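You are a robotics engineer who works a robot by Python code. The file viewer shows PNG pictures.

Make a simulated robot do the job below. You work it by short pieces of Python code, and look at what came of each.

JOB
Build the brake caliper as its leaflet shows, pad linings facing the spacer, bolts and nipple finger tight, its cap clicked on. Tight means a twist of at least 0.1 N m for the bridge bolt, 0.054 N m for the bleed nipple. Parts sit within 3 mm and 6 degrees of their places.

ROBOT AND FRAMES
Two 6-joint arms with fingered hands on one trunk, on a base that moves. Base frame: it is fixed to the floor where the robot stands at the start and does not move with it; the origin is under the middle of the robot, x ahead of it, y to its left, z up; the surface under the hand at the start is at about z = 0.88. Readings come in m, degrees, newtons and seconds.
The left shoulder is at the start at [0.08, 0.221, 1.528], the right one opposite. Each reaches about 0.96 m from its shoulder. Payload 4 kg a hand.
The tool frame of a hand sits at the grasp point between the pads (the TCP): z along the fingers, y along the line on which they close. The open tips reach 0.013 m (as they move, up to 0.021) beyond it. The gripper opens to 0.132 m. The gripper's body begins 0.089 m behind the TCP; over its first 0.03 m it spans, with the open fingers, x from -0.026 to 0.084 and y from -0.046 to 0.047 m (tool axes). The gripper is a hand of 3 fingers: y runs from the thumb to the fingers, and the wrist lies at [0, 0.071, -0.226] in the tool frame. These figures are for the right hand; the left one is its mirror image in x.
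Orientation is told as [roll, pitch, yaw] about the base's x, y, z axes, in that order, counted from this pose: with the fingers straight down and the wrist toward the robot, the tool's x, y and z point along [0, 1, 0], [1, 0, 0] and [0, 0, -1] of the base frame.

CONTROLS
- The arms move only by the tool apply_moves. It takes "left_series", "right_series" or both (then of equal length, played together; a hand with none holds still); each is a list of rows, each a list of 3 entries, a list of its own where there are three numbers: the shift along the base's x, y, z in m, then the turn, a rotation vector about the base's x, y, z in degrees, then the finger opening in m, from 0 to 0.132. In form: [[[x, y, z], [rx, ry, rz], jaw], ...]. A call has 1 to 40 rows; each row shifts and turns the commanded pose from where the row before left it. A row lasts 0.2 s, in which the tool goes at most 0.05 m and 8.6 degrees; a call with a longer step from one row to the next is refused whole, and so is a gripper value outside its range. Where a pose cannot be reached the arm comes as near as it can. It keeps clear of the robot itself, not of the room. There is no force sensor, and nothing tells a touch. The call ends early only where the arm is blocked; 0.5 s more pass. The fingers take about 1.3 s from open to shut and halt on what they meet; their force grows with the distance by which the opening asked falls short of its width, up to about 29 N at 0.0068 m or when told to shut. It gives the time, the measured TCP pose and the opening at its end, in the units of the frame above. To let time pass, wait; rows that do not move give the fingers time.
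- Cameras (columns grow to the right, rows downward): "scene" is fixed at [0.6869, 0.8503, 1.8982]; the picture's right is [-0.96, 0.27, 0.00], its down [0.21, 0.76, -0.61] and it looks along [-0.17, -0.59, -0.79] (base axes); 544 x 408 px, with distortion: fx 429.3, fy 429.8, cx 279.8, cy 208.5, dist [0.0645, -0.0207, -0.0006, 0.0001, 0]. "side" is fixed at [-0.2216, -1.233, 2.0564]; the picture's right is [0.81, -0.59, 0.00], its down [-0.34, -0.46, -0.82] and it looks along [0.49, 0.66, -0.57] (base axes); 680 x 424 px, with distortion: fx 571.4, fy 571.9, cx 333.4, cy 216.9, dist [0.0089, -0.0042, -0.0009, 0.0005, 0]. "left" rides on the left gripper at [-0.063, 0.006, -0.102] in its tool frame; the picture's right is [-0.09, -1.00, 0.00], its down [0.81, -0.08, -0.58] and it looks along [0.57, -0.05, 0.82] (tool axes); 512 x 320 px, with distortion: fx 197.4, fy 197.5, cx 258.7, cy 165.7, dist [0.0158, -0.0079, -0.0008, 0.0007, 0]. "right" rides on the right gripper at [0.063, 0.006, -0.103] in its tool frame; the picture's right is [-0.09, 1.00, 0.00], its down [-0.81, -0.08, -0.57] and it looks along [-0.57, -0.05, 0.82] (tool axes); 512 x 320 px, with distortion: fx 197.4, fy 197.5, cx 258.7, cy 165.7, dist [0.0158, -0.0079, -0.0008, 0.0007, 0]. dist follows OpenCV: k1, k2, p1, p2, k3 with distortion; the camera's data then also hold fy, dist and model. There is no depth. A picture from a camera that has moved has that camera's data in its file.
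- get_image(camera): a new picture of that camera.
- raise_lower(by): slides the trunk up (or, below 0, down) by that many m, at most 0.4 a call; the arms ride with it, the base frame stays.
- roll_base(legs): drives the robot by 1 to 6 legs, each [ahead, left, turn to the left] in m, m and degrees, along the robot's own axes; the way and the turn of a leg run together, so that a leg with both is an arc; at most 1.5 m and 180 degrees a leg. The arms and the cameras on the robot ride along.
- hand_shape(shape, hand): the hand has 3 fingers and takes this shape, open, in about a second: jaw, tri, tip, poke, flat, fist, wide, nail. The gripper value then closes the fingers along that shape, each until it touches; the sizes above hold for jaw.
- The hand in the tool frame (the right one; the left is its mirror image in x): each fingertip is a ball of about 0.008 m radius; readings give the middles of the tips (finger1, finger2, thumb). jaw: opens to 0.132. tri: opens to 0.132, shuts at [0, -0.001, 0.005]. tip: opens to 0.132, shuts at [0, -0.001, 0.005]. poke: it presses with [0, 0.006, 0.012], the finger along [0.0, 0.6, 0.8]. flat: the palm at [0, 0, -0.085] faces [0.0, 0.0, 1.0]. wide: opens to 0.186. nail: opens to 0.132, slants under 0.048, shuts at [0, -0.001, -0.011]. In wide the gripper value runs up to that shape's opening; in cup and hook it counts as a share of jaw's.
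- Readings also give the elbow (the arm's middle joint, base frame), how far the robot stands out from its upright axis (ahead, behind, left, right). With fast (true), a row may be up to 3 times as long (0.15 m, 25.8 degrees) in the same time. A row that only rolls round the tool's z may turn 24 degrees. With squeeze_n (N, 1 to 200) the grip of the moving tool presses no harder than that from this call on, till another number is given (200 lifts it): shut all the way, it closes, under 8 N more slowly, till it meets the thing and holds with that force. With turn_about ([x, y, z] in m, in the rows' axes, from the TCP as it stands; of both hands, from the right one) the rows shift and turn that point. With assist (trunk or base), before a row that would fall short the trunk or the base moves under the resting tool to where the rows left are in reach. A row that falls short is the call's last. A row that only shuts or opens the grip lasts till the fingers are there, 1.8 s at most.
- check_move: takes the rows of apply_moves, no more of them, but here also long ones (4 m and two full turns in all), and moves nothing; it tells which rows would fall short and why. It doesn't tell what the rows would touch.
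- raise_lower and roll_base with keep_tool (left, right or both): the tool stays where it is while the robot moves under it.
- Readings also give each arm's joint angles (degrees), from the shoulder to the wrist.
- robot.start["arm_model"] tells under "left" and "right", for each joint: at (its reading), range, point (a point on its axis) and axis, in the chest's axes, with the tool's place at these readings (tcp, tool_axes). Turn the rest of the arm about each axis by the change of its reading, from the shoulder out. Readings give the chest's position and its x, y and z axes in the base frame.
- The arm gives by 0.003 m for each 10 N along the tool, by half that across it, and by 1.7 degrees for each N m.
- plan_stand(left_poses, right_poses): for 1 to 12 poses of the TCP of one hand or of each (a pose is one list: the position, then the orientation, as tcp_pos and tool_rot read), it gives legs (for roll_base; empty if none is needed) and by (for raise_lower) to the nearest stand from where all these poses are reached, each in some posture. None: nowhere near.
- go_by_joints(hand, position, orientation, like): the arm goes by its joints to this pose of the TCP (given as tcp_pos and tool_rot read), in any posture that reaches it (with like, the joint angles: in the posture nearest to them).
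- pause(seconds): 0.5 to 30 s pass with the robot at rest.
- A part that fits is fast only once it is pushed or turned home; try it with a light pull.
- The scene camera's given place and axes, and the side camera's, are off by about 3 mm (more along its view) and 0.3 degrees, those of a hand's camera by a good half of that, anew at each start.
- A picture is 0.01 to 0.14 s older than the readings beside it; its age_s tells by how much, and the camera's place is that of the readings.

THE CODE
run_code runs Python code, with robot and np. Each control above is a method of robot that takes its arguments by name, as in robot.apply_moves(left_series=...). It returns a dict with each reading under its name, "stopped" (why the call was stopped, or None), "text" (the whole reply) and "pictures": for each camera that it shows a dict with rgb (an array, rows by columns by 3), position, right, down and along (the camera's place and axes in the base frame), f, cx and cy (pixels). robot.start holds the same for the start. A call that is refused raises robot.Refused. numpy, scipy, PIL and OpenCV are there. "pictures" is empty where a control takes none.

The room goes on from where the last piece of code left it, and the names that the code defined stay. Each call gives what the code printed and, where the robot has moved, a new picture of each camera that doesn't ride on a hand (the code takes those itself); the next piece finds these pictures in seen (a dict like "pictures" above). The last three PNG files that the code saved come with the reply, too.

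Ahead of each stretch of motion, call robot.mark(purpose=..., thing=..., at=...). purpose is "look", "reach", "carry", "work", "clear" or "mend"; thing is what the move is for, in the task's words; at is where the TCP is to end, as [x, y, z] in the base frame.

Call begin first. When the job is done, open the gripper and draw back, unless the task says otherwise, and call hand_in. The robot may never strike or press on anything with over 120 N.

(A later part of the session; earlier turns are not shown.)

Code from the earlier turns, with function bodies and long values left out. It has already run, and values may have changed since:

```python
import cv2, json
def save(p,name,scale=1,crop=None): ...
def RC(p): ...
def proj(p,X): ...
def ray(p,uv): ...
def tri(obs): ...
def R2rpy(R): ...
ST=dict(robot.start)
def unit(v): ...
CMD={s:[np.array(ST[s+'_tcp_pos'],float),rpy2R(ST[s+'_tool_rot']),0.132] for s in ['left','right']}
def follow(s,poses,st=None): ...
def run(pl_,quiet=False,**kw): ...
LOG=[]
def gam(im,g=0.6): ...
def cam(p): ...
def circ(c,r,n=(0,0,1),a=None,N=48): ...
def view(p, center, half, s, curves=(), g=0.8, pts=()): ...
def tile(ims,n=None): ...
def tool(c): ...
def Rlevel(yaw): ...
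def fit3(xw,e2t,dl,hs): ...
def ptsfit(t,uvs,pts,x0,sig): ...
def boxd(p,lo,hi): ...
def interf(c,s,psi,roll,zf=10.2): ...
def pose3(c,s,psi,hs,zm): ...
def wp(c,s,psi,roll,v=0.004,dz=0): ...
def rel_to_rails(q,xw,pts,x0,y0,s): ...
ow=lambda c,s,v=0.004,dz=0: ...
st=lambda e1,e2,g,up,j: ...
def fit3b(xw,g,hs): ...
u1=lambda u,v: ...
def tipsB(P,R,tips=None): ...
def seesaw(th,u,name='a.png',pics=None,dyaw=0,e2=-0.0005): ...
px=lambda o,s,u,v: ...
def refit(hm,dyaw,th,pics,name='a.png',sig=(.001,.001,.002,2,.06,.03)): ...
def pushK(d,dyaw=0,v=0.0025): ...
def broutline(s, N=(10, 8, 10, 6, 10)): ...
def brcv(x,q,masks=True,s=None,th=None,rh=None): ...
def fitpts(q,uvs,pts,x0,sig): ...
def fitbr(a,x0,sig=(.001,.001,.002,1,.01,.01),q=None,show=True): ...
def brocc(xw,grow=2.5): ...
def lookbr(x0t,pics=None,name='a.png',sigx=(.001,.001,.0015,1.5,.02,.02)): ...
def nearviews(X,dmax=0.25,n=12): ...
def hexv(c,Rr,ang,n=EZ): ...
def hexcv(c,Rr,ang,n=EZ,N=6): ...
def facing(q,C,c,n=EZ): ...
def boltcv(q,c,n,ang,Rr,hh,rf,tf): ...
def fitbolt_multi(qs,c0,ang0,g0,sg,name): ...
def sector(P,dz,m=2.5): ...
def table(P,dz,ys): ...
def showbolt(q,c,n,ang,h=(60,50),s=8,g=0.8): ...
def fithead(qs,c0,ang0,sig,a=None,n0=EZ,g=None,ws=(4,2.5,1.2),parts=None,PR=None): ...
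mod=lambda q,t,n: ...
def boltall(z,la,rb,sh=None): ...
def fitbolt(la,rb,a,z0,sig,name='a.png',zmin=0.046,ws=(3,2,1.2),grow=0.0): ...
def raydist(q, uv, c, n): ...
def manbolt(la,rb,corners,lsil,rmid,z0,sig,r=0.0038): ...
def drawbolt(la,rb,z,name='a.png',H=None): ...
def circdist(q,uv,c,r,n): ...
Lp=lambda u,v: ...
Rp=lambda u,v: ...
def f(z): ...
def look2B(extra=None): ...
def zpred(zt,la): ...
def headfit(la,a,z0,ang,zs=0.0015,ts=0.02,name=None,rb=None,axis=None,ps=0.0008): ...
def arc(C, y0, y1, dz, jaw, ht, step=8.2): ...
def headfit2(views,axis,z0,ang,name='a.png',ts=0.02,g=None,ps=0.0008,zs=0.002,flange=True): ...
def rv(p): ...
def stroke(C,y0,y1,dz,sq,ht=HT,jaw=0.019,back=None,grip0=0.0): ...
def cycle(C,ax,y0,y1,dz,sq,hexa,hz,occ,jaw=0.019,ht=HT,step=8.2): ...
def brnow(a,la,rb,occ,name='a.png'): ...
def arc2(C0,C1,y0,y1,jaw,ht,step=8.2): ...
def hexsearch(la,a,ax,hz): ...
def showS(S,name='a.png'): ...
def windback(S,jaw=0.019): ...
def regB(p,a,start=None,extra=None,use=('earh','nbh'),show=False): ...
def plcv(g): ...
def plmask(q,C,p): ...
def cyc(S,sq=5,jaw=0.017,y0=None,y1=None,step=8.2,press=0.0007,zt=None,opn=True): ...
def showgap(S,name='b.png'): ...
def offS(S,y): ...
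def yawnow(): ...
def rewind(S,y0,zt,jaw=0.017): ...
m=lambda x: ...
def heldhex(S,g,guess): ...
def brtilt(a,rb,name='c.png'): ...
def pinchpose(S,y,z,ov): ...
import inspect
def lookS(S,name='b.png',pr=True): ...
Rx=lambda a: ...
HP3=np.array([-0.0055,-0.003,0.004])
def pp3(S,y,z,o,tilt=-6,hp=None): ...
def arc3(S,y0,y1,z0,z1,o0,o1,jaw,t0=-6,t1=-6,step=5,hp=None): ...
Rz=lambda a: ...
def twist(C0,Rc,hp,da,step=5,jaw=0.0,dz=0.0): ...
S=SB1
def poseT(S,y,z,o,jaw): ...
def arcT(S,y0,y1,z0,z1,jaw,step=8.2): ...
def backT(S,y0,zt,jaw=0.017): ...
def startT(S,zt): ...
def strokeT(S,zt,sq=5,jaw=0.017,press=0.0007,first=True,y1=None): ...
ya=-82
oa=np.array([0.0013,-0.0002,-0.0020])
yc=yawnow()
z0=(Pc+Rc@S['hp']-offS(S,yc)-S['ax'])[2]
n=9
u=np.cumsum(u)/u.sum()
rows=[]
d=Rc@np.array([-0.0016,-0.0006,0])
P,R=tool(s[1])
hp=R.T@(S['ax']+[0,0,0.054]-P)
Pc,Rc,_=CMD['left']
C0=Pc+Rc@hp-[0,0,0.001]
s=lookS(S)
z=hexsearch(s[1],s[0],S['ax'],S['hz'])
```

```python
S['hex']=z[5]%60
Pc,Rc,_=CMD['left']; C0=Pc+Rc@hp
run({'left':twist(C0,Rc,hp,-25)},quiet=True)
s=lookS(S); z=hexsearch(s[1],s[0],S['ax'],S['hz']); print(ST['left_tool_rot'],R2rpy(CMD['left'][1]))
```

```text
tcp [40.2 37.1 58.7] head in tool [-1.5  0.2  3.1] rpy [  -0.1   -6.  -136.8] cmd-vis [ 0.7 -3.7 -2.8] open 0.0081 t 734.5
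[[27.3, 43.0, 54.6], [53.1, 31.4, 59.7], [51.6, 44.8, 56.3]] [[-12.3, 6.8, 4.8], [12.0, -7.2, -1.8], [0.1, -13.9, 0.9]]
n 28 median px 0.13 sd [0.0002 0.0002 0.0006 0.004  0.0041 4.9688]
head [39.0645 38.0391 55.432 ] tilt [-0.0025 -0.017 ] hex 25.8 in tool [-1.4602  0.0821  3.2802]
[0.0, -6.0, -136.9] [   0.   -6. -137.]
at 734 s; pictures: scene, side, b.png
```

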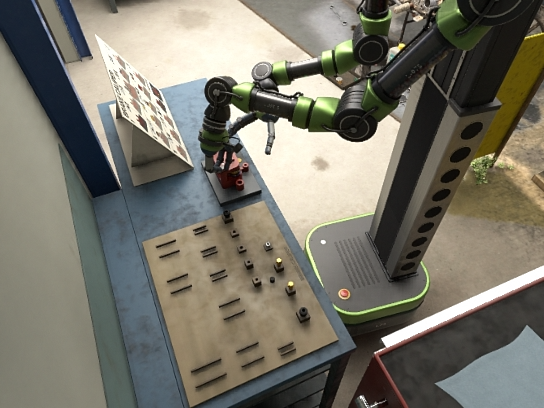

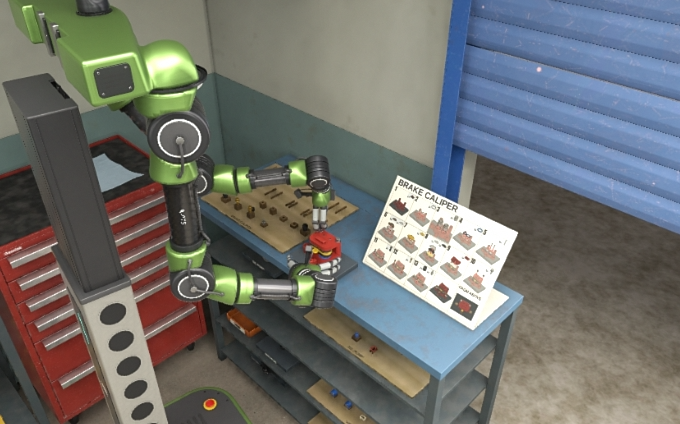

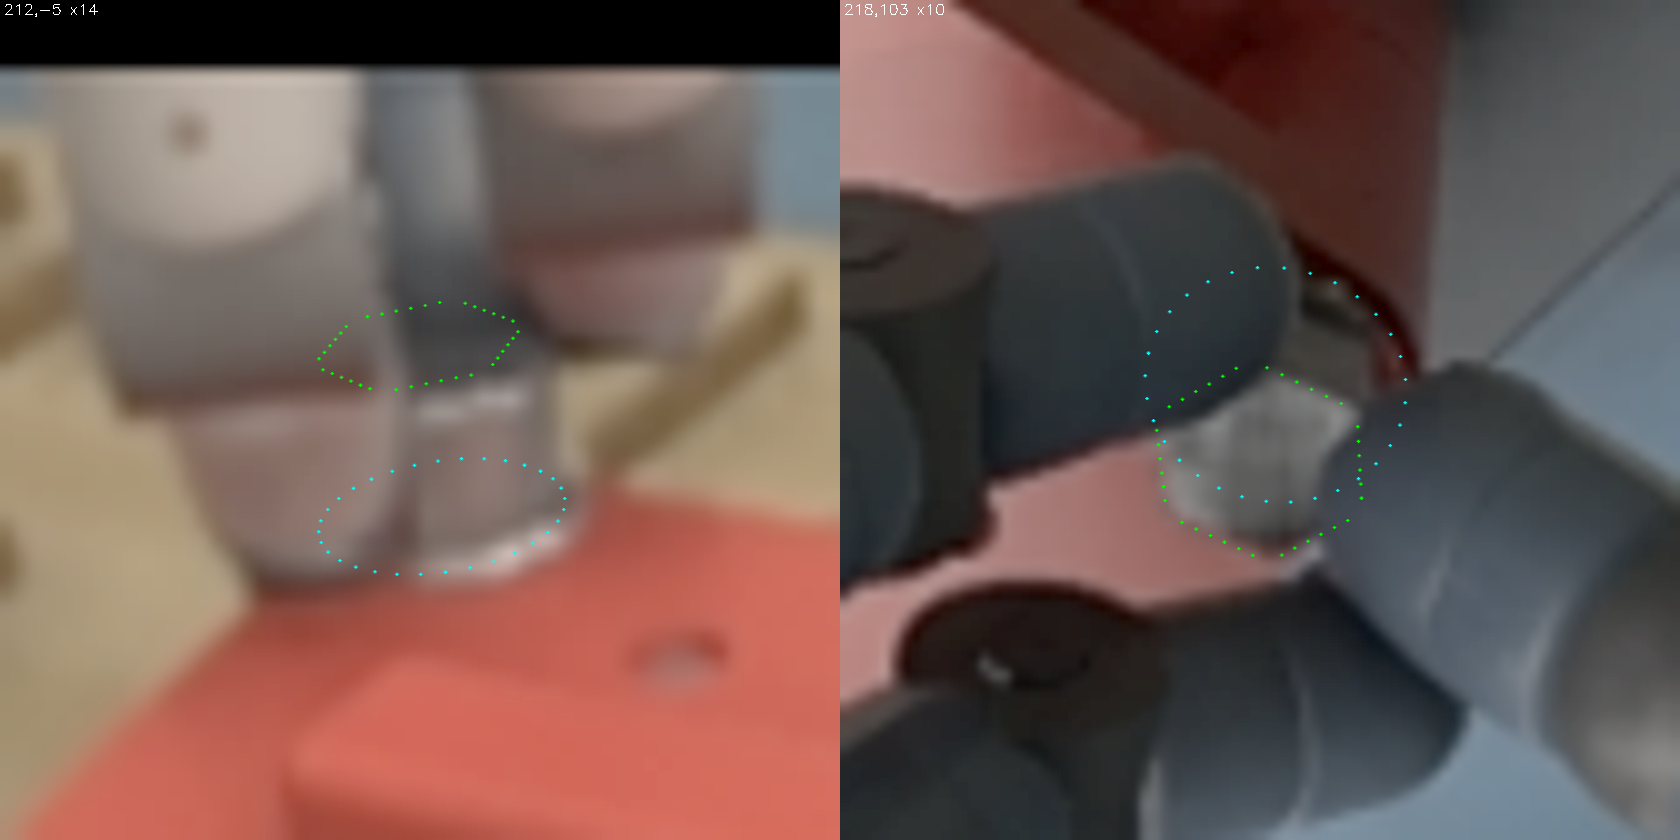

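```python
Pc,Rc,_=CMD['left']; P,R=tool(s[1])
Pa=P+[0.0012,-0.001,0.0]
ya=-158; oa=np.array([0.0013,0.0003,-0.0016]); HP3=np.array([-0.005,-0.003,0.004])
tgt=pp3(S,ya,0.0566,oa)
rows=[[Pa,Rc,0.0],[Pa+[0,0,0.003],Rc,0.02],[Pa+[0,0,0.003],Rc,0.02]]
rows+=[[Pa+[0,0,0.003]+(tgt[0]+[0,0,0.002]-Pa-[0,0,0.003])*t,Rlevel(-137+(ya+137)*t)@Rx(-6),0.02] for t in (0.3,0.68,1.0)]+[tgt+[0.02]]
run({'left':rows},quiet=True)
S['hex']=24
s=lookS(S); z=hexsearch(s[1],s[0],S['ax'],S['hz'])
```

```text
tcp [38.8 32.9 60.3] head in tool [-4.9 -1.9  4.5] rpy [   0.1   -6.3 -158.4] cmd-vis [ 0.3 -0.2 -1. ] open 0.0212 t 736.2
[[18.3, 40.1, 57.1], [24.4, 17.6, 56.7], [56.9, 36.8, 53.6]] [[-11.7, 17.8, 5.1], [11.6, 17.0, 5.5], [0.4, -19.2, 4.6]]
n 45 median px 0.08 sd [0.0001 0.0002 0.0004 0.004  0.004  3.2036]
head [38.9653 38.0025 55.2598] tilt [ 0.0035 -0.0127] hex 23.9 in tool [-4.9331 -1.9124  4.8146]
at 736 s; pictures: scene, side, b.png
```

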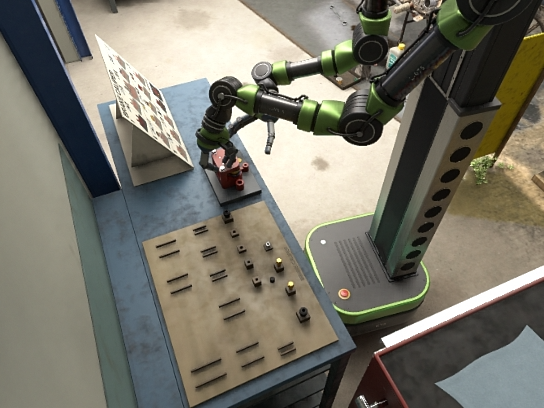

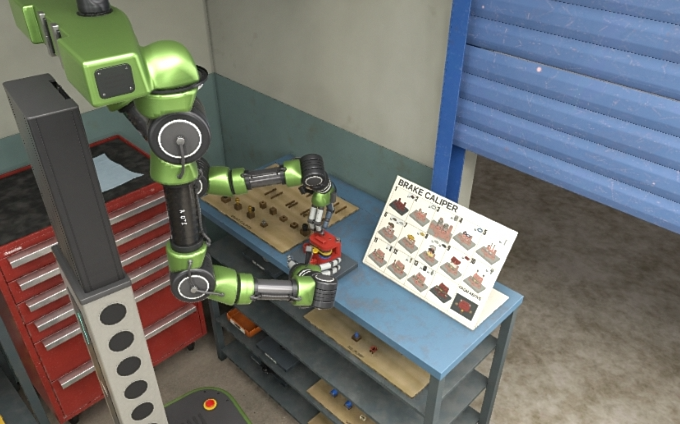

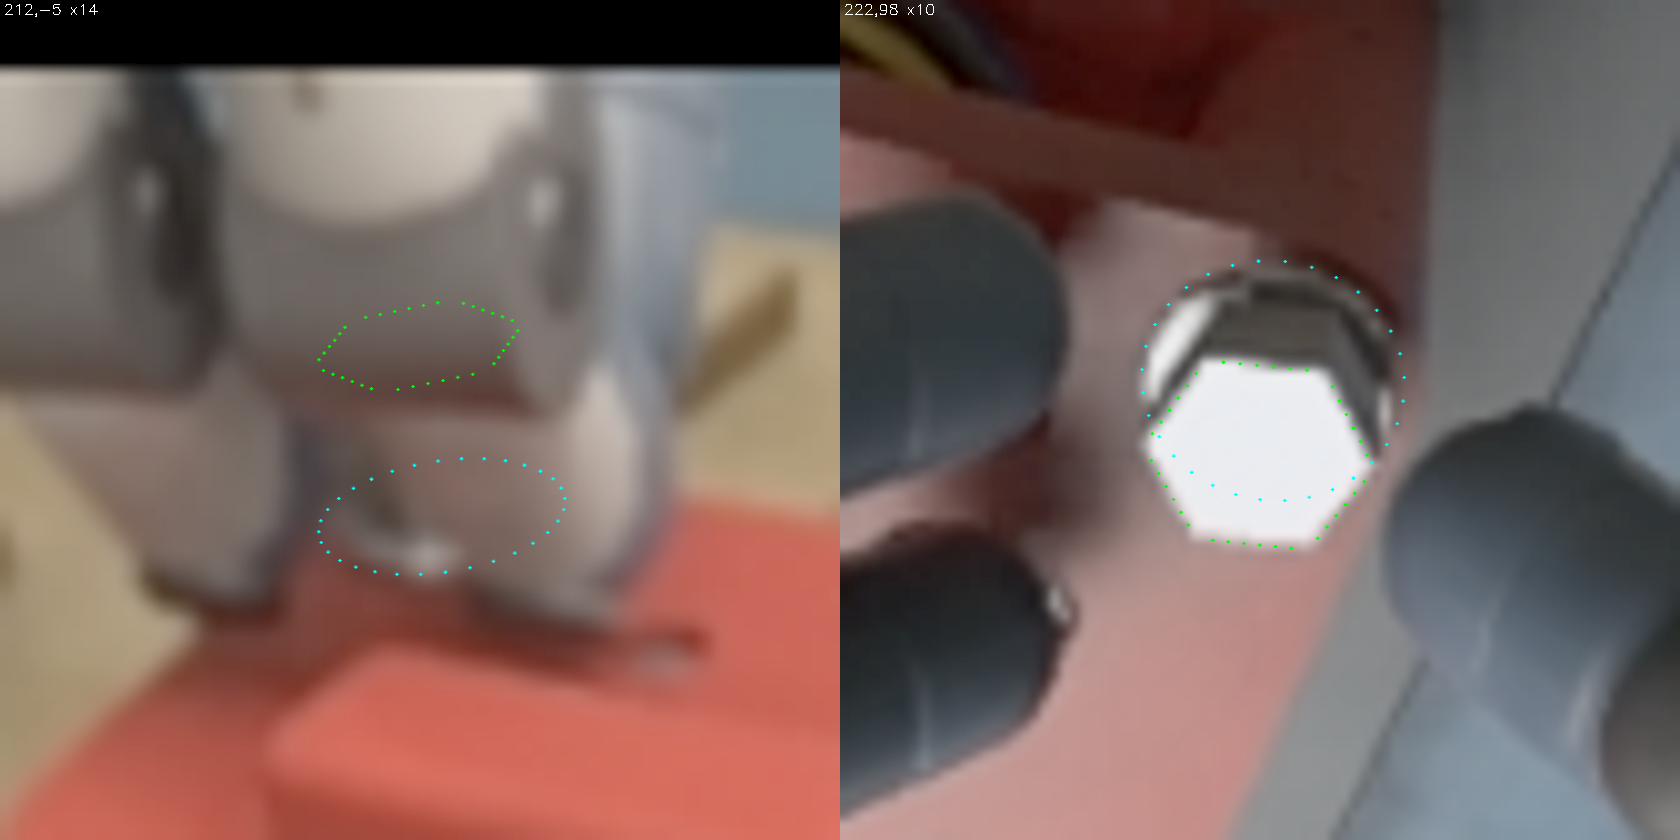

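```python
S['hex']=23.9; S['hz']=0.0554
Pc,Rc,_=CMD['left']; d=Rc@np.array([0.0,0.0005,0]); d[2]=0
run({'left':[[Pc+d,Rc,0.0],[Pc+d-[0,0,0.0035],Rc,0.0]]},quiet=True,squeeze_n=6)
s=lookS(S,'a.png'); P,R=tool(s[1]); tz=tipsB(P,R)[:,2]
if tz[0]<55.3 and tz[2]<55.0:
    hp=R.T@(S['ax']+[0,0,0.054]-P); Pc,Rc,_=CMD['left']; C0=Pc+Rc@hp-[0,0,0.0005]
    run({'left':[[C0-Rc@hp,Rc,0.0]]+twist(C0,Rc,hp,-28)},quiet=True,squeeze_n=29)
    s=lookS(S); z=hexsearch(s[1],s[0],S['ax'],S['hz']); print(ST['left_tool_rot'],R2rpy(CMD['left'][1]))
```

```text
tcp [38.3 32.7 58.9] head in tool [-5.  -2.3  3.2] rpy [   0.2   -6.3 -158.3] cmd-vis [ 0.2 -0.1 -3.1] open 0.0077 t 737.9
[[25.9, 42.1, 55.1], [35.6, 19.8, 55.3], [52.0, 36.1, 53.2]] [[-12.0, 9.4, 4.8], [11.9, 5.2, 4.2], [-0.2, -14.6, 4.1]]
tcp [39.2 35.1 58.8] head in tool [-2.8  0.6  3.5] rpy [  0.3  -5.7 173.7] cmd-vis [-2.9 -2.  -3.5] open 0.0069 t 740.1
[[32.8, 49.2, 54.9], [42.0, 21.6, 59.0], [50.7, 32.6, 55.6]] [[-12.0, 9.4, 4.8], [12.3, -6.0, -0.7], [-0.5, -12.0, 2.0]]
n 27 median px 0.13 sd [0.0002 0.0002 0.0005 0.004  0.004  5.1927]
head [39.0253 38.0099 55.4265] tilt [-0.0082 -0.0074] hex 20.9 in tool [-2.8055  0.6046  3.4569]
[0.2, -5.8, 173.9] [  0.  -6. 174.]
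at 740 s; pictures: scene, side, a.png, b.png
```

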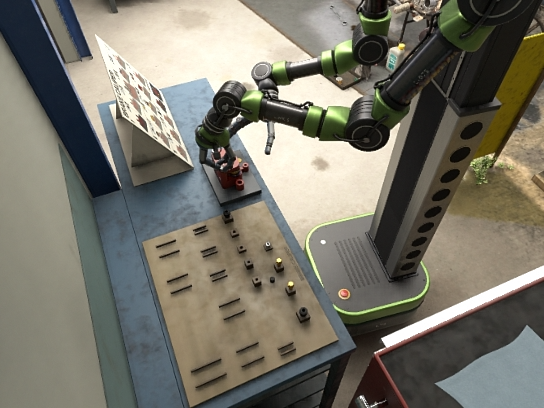

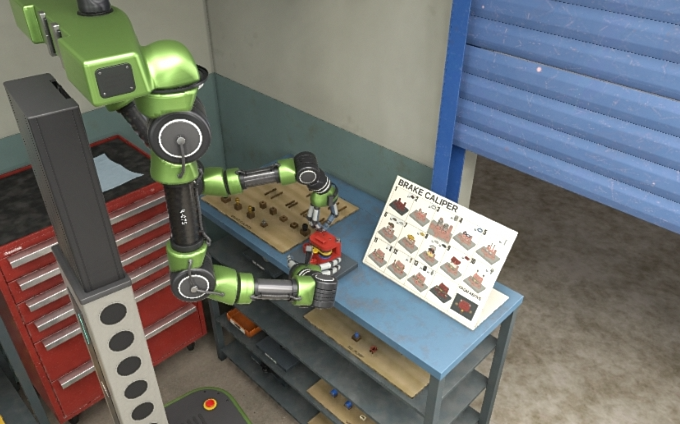

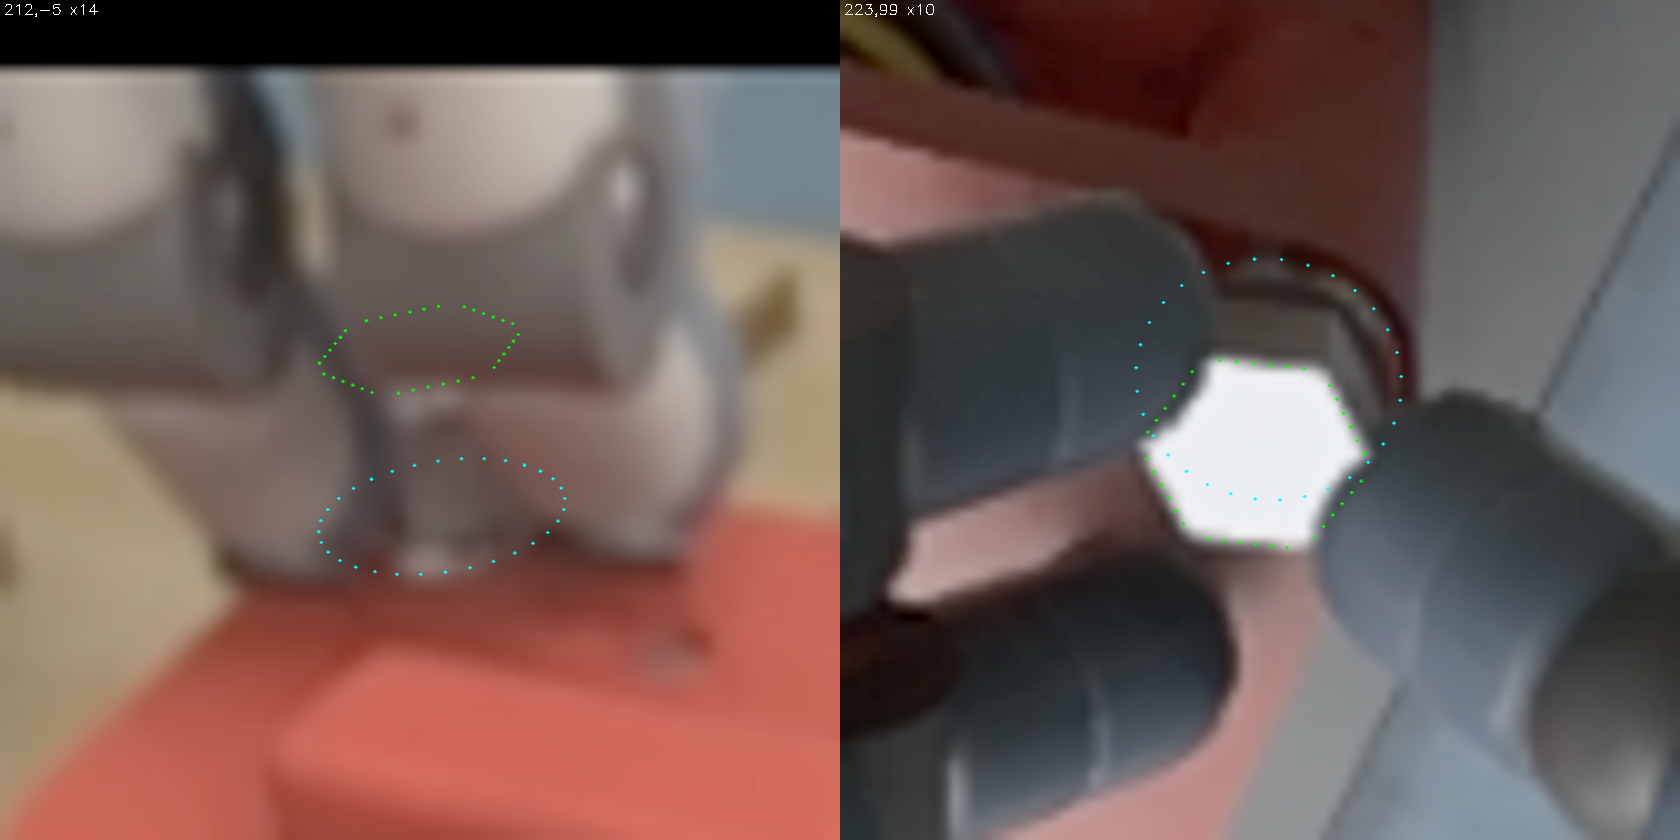

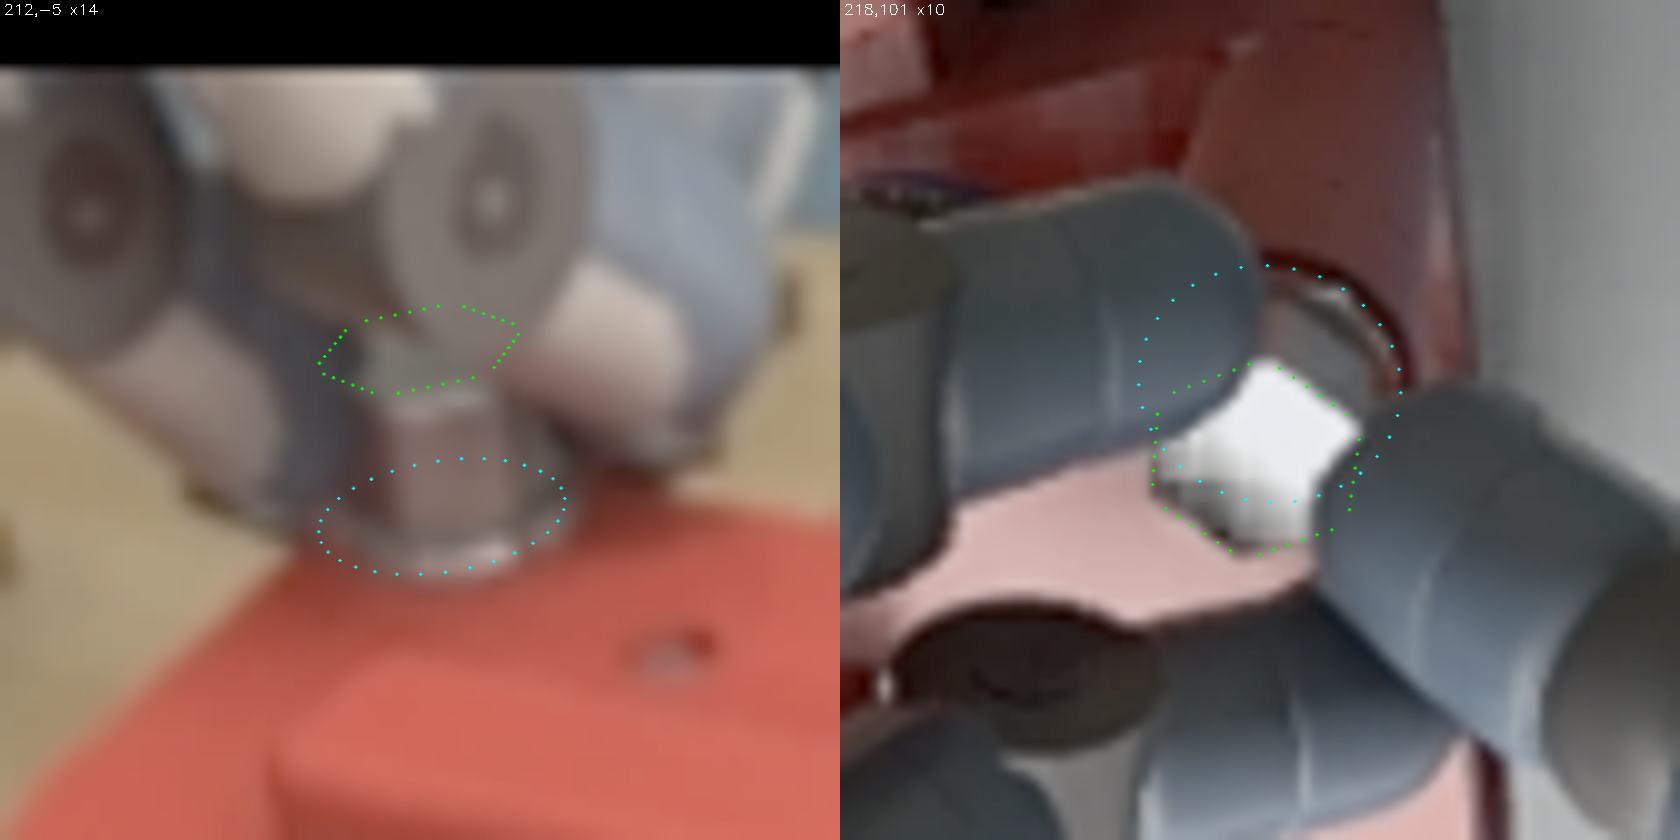

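```python
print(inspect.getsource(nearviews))
import os; print([f for f in os.listdir('.') if f.endswith('.png')])
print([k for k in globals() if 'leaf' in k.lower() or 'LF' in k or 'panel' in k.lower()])
BU1=np.array([0.637,0.096,0.924]); BU2=np.array([0.513,0.439,0.926])
def closeviews(X,n=8,maxd=0.3):
    o=[]
    for p in LOG:
        if not isinstance(p,dict) or 'position' not in p: continue
        q=cam(p) if p.get('side') in('left','right') else p
        c=(X-np.array(q['position']))@RC(q).T
        if c[2]<=0.03: continue
        uv=proj(q,X)[0]
        if 25<uv[0]<487 and 25<uv[1]<295 and abs(c[0]/c[2])<1.5: o.append((round(float(c[2]),3),p['i'],p['side'],np.round(np.degrees(np.arcsin(unit(np.array(q['position'])-X)[2])))))
    return sorted(o)[:n]
print(closeviews(BU1,30)); print(closeviews(BU2,12))
```

```text
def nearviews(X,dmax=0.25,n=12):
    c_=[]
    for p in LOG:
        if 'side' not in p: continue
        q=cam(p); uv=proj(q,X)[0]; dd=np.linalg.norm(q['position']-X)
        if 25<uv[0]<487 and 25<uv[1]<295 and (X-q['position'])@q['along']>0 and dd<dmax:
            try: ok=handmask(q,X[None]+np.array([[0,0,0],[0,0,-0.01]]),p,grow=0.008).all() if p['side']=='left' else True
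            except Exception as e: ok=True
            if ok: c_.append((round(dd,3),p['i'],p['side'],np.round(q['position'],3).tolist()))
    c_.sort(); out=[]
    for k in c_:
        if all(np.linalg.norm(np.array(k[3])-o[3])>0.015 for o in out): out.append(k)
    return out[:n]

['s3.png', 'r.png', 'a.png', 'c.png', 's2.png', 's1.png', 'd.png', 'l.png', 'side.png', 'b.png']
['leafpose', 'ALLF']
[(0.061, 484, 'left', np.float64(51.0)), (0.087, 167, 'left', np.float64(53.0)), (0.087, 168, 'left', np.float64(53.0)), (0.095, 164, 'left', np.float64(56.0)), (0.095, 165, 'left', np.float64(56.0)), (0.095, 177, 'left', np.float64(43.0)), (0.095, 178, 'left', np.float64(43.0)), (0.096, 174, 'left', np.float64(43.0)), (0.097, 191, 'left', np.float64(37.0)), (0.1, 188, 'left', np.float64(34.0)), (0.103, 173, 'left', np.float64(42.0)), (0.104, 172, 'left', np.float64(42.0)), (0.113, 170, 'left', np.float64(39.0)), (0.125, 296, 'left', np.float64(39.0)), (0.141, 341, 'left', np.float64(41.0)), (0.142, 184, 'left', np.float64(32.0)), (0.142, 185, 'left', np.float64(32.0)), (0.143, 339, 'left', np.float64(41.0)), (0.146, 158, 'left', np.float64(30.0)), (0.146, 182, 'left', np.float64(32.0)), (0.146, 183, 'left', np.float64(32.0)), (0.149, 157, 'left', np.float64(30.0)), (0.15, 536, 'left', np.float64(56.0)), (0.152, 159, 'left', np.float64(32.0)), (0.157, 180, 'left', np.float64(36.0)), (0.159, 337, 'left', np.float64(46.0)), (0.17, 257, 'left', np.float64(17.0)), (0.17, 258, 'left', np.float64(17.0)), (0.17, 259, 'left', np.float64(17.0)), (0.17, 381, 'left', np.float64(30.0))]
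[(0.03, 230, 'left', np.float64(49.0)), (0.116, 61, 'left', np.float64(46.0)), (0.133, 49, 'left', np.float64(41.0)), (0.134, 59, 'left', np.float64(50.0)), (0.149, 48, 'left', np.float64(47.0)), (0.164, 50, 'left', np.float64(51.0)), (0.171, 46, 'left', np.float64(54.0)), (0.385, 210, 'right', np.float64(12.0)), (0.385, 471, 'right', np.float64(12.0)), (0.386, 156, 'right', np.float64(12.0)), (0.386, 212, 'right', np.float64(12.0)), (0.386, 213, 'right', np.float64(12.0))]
at 740 s; pictures: none, as the robot has not moved
```

```python
ims=[]
for i in (484,167,164,177,191,173,296,341,184,158,257,536):
    q=cam(LOG[i]); d=np.linalg.norm(q['position']-BU1); h=int(np.clip(0.03/d*197,24,70)); s_=max(1,int(230/h))
    im=view(q,BU1-[0,0,0.01],(h,h),s_,g=0.55); cv2.putText(im,str(i),(3,34),0,.6,(0,255,255),1); ims.append(im)
save(tile(ims,4),'a.png')
ims=[]
for i in (61,49,59,48,50,46):
    q=cam(LOG[i]); d=np.linalg.norm(q['position']-BU2); h=int(np.clip(0.035/d*197,24,70)); s_=max(1,int(260/h))
    im=view(q,BU2-[0,0,0.01],(h,h),s_,g=0.55); cv2.putText(im,str(i),(3,34),0,.6,(0,255,255),1); ims.append(im)
save(tile(ims,3),'b.png')
p=LOG[-1]; print(p['side']); save(gam(p['rgb'],1.0),'c.png',scale=7,crop=(370,0,512,160))
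```

```text
right
at 740 s; pictures: a.png, b.png, c.png
```

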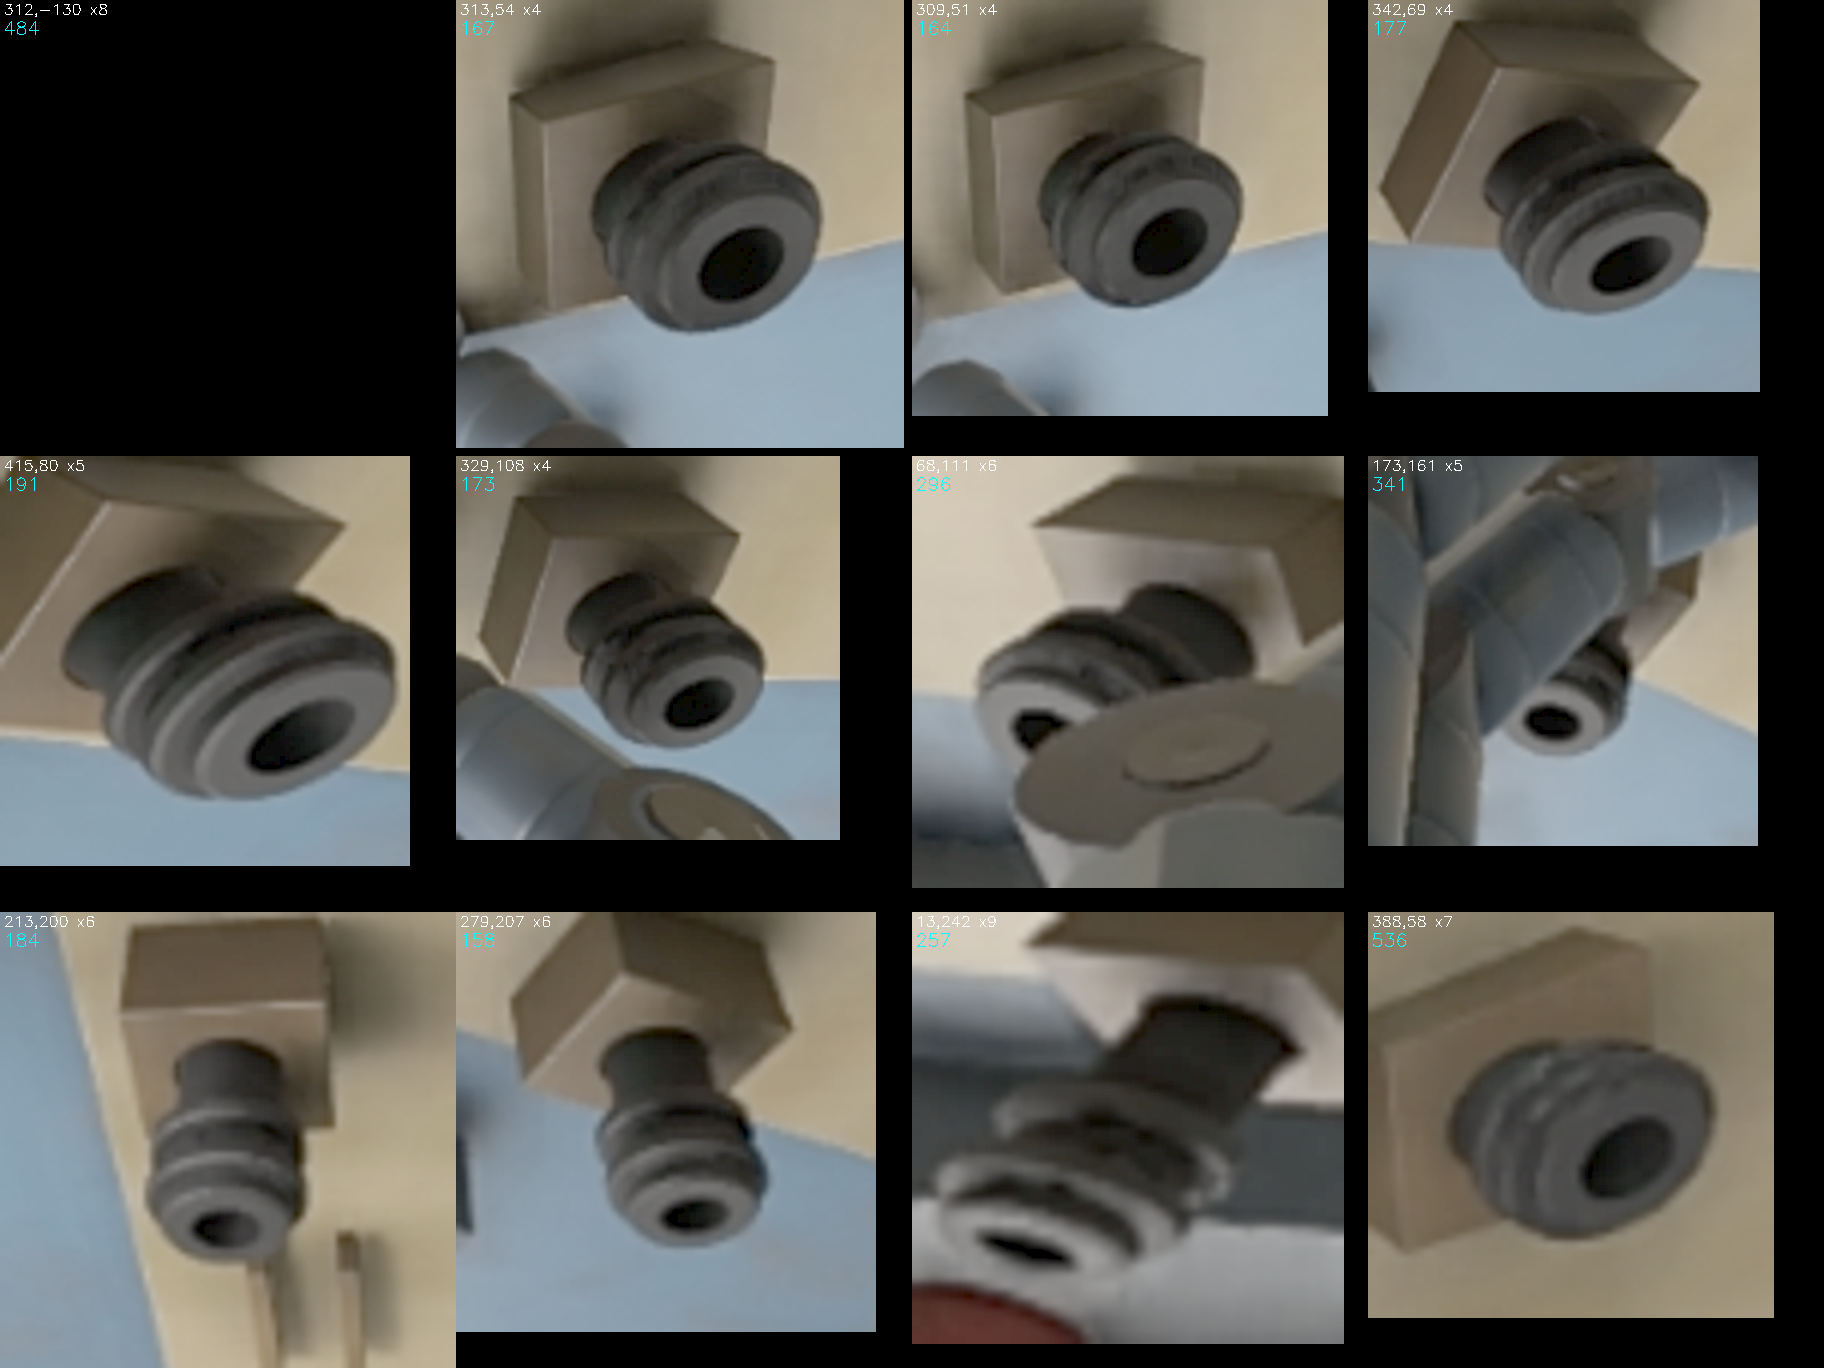

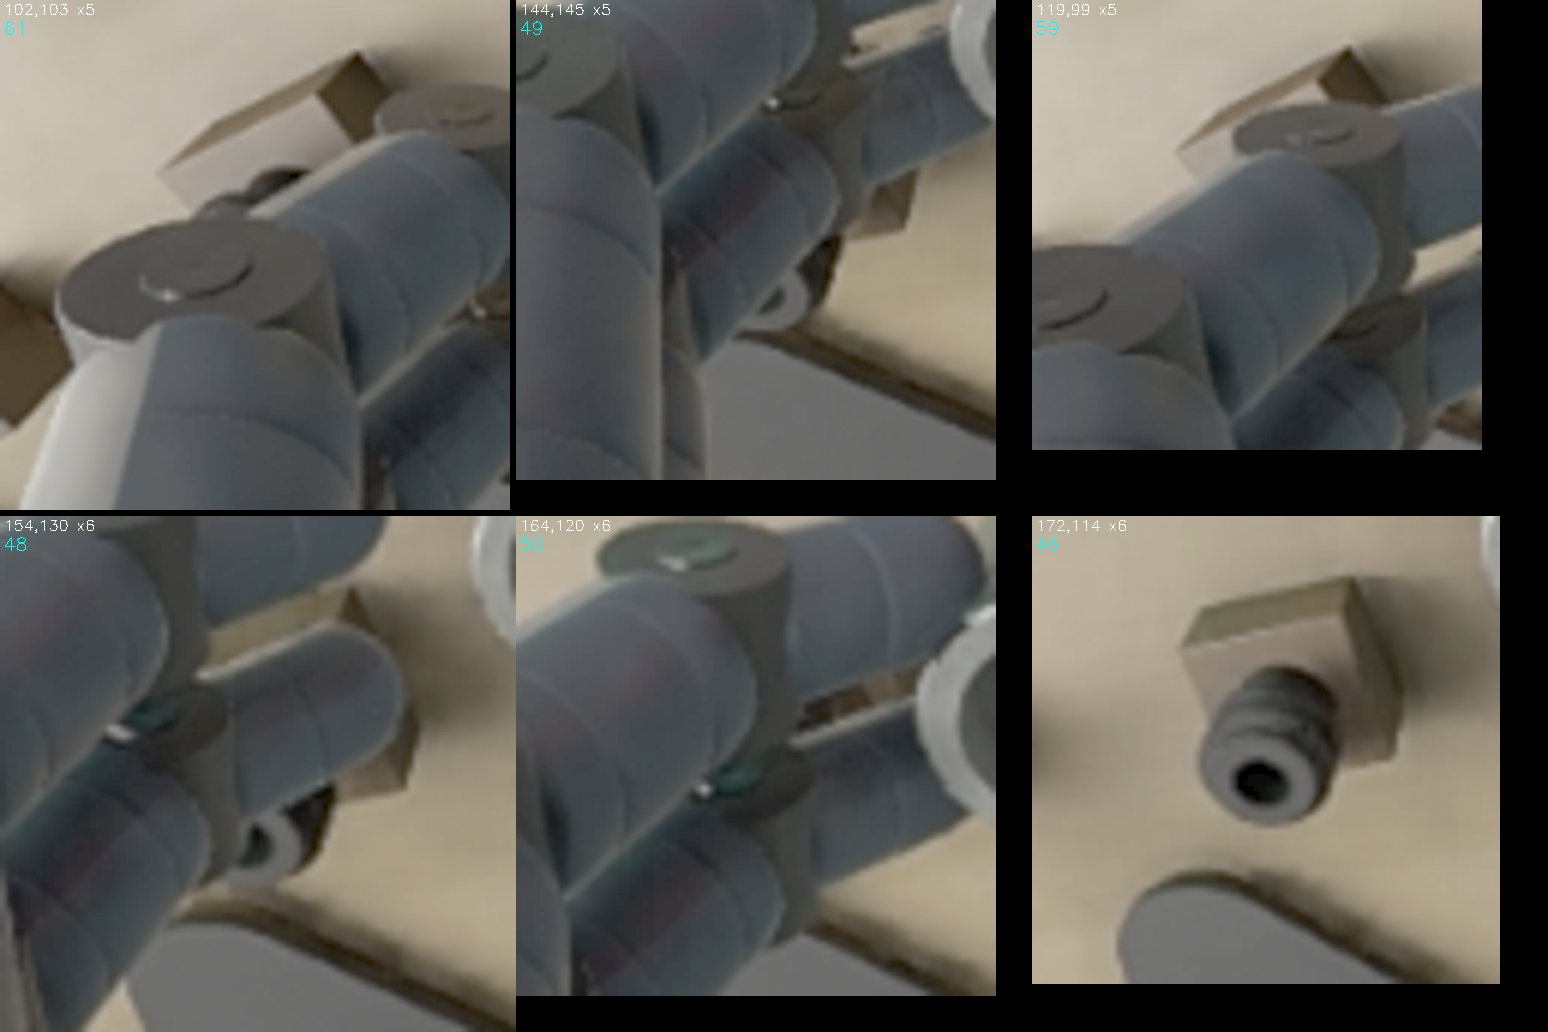

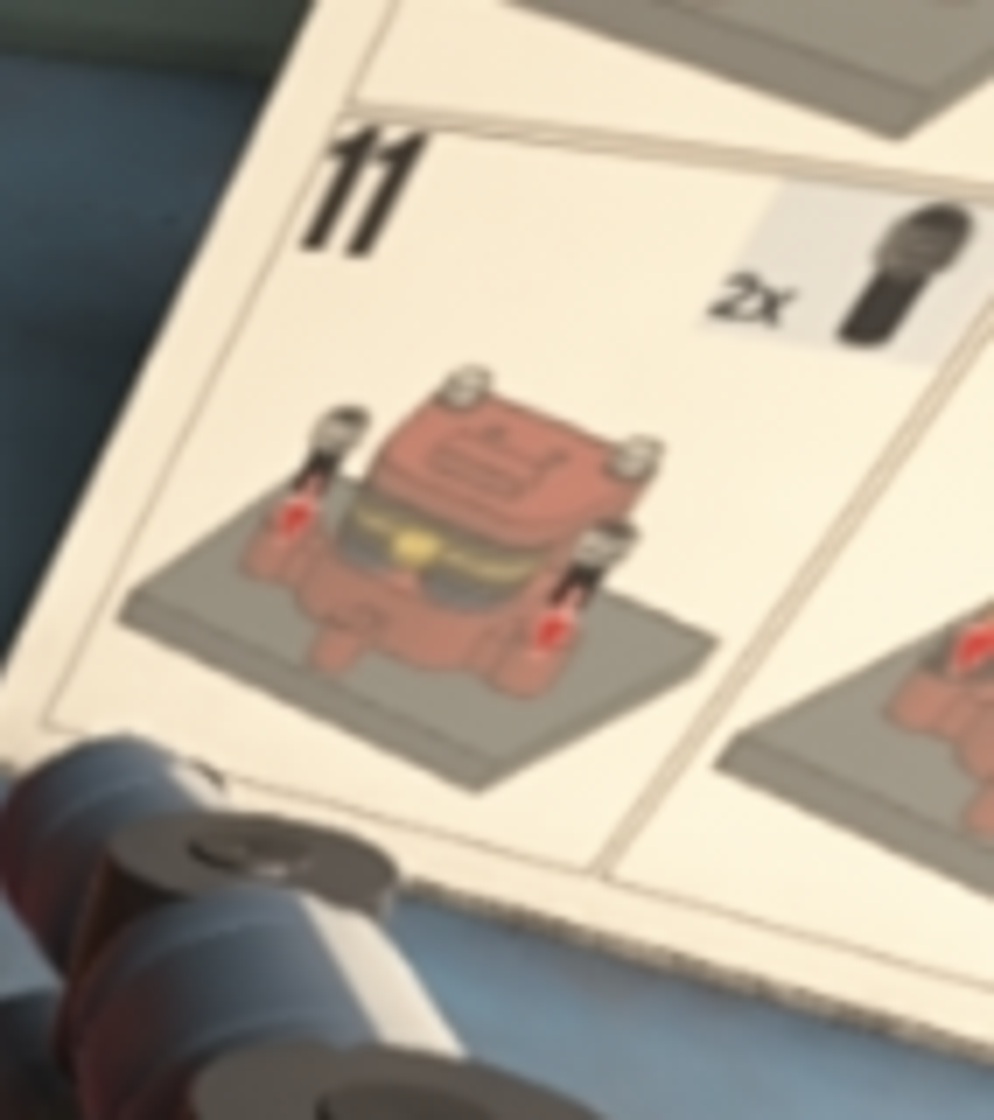

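```python
OB={167:((313,54),4,285,262),164:((309,51),4,257,241),177:((342,69),4,263,264),191:((415,80),5,301,281),173:((329,108),4,243,246),184:((213,200),6,226,317),158:((279,207),6,238,303),257:((13,242),9,114,338),536:((388,58),7,261,245)}
obs=[(cam(LOG[i]),px(*OB[i])) for i in OB]
BU1,res=tri(obs); print(BU1,res)
def recentre(q,X,uv):
    # shift the camera sideways so that X falls on uv
    v=ray(q,uv)[0]; o=np.array(q['position']); d=X-o; return dict(q,position=o+(d-v*(d@v)))
QB={i:recentre(cam(LOG[i]),BU1,px(*OB[i])) for i in OB}
prof=[(0,0.0040),(0,0.0078),(0.0035,0.0093),(0.0105,0.0093),(0.024,0.0066)]
ims=[]
for i in (167,191,184,158,257,177):
    q=QB[i]; d=np.linalg.norm(q['position']-BU1); h=int(np.clip(0.024/d*197,24,70)); s_=max(1,int(310/h))
    ims.append(view(q,BU1-[0,0,0.012],(h,h),s_,[circ(BU1-[0,0,dz],r,N=40) for dz,r in prof],g=0.55))
save(tile(ims,3),'a.png')
```

```text
[0.6378 0.0957 0.9262] [array([-0.,  1.]), array([0.9, 0.6]), array([-3.5, -2.3]), array([ 0.6, -1.6]), array([1.3, 0.1]), array([-0.5,  1.2]), array([0.4, 0. ]), array([0.1, 0.6]), array([ 0. , -0.5])]
at 740 s; pictures: a.png
```

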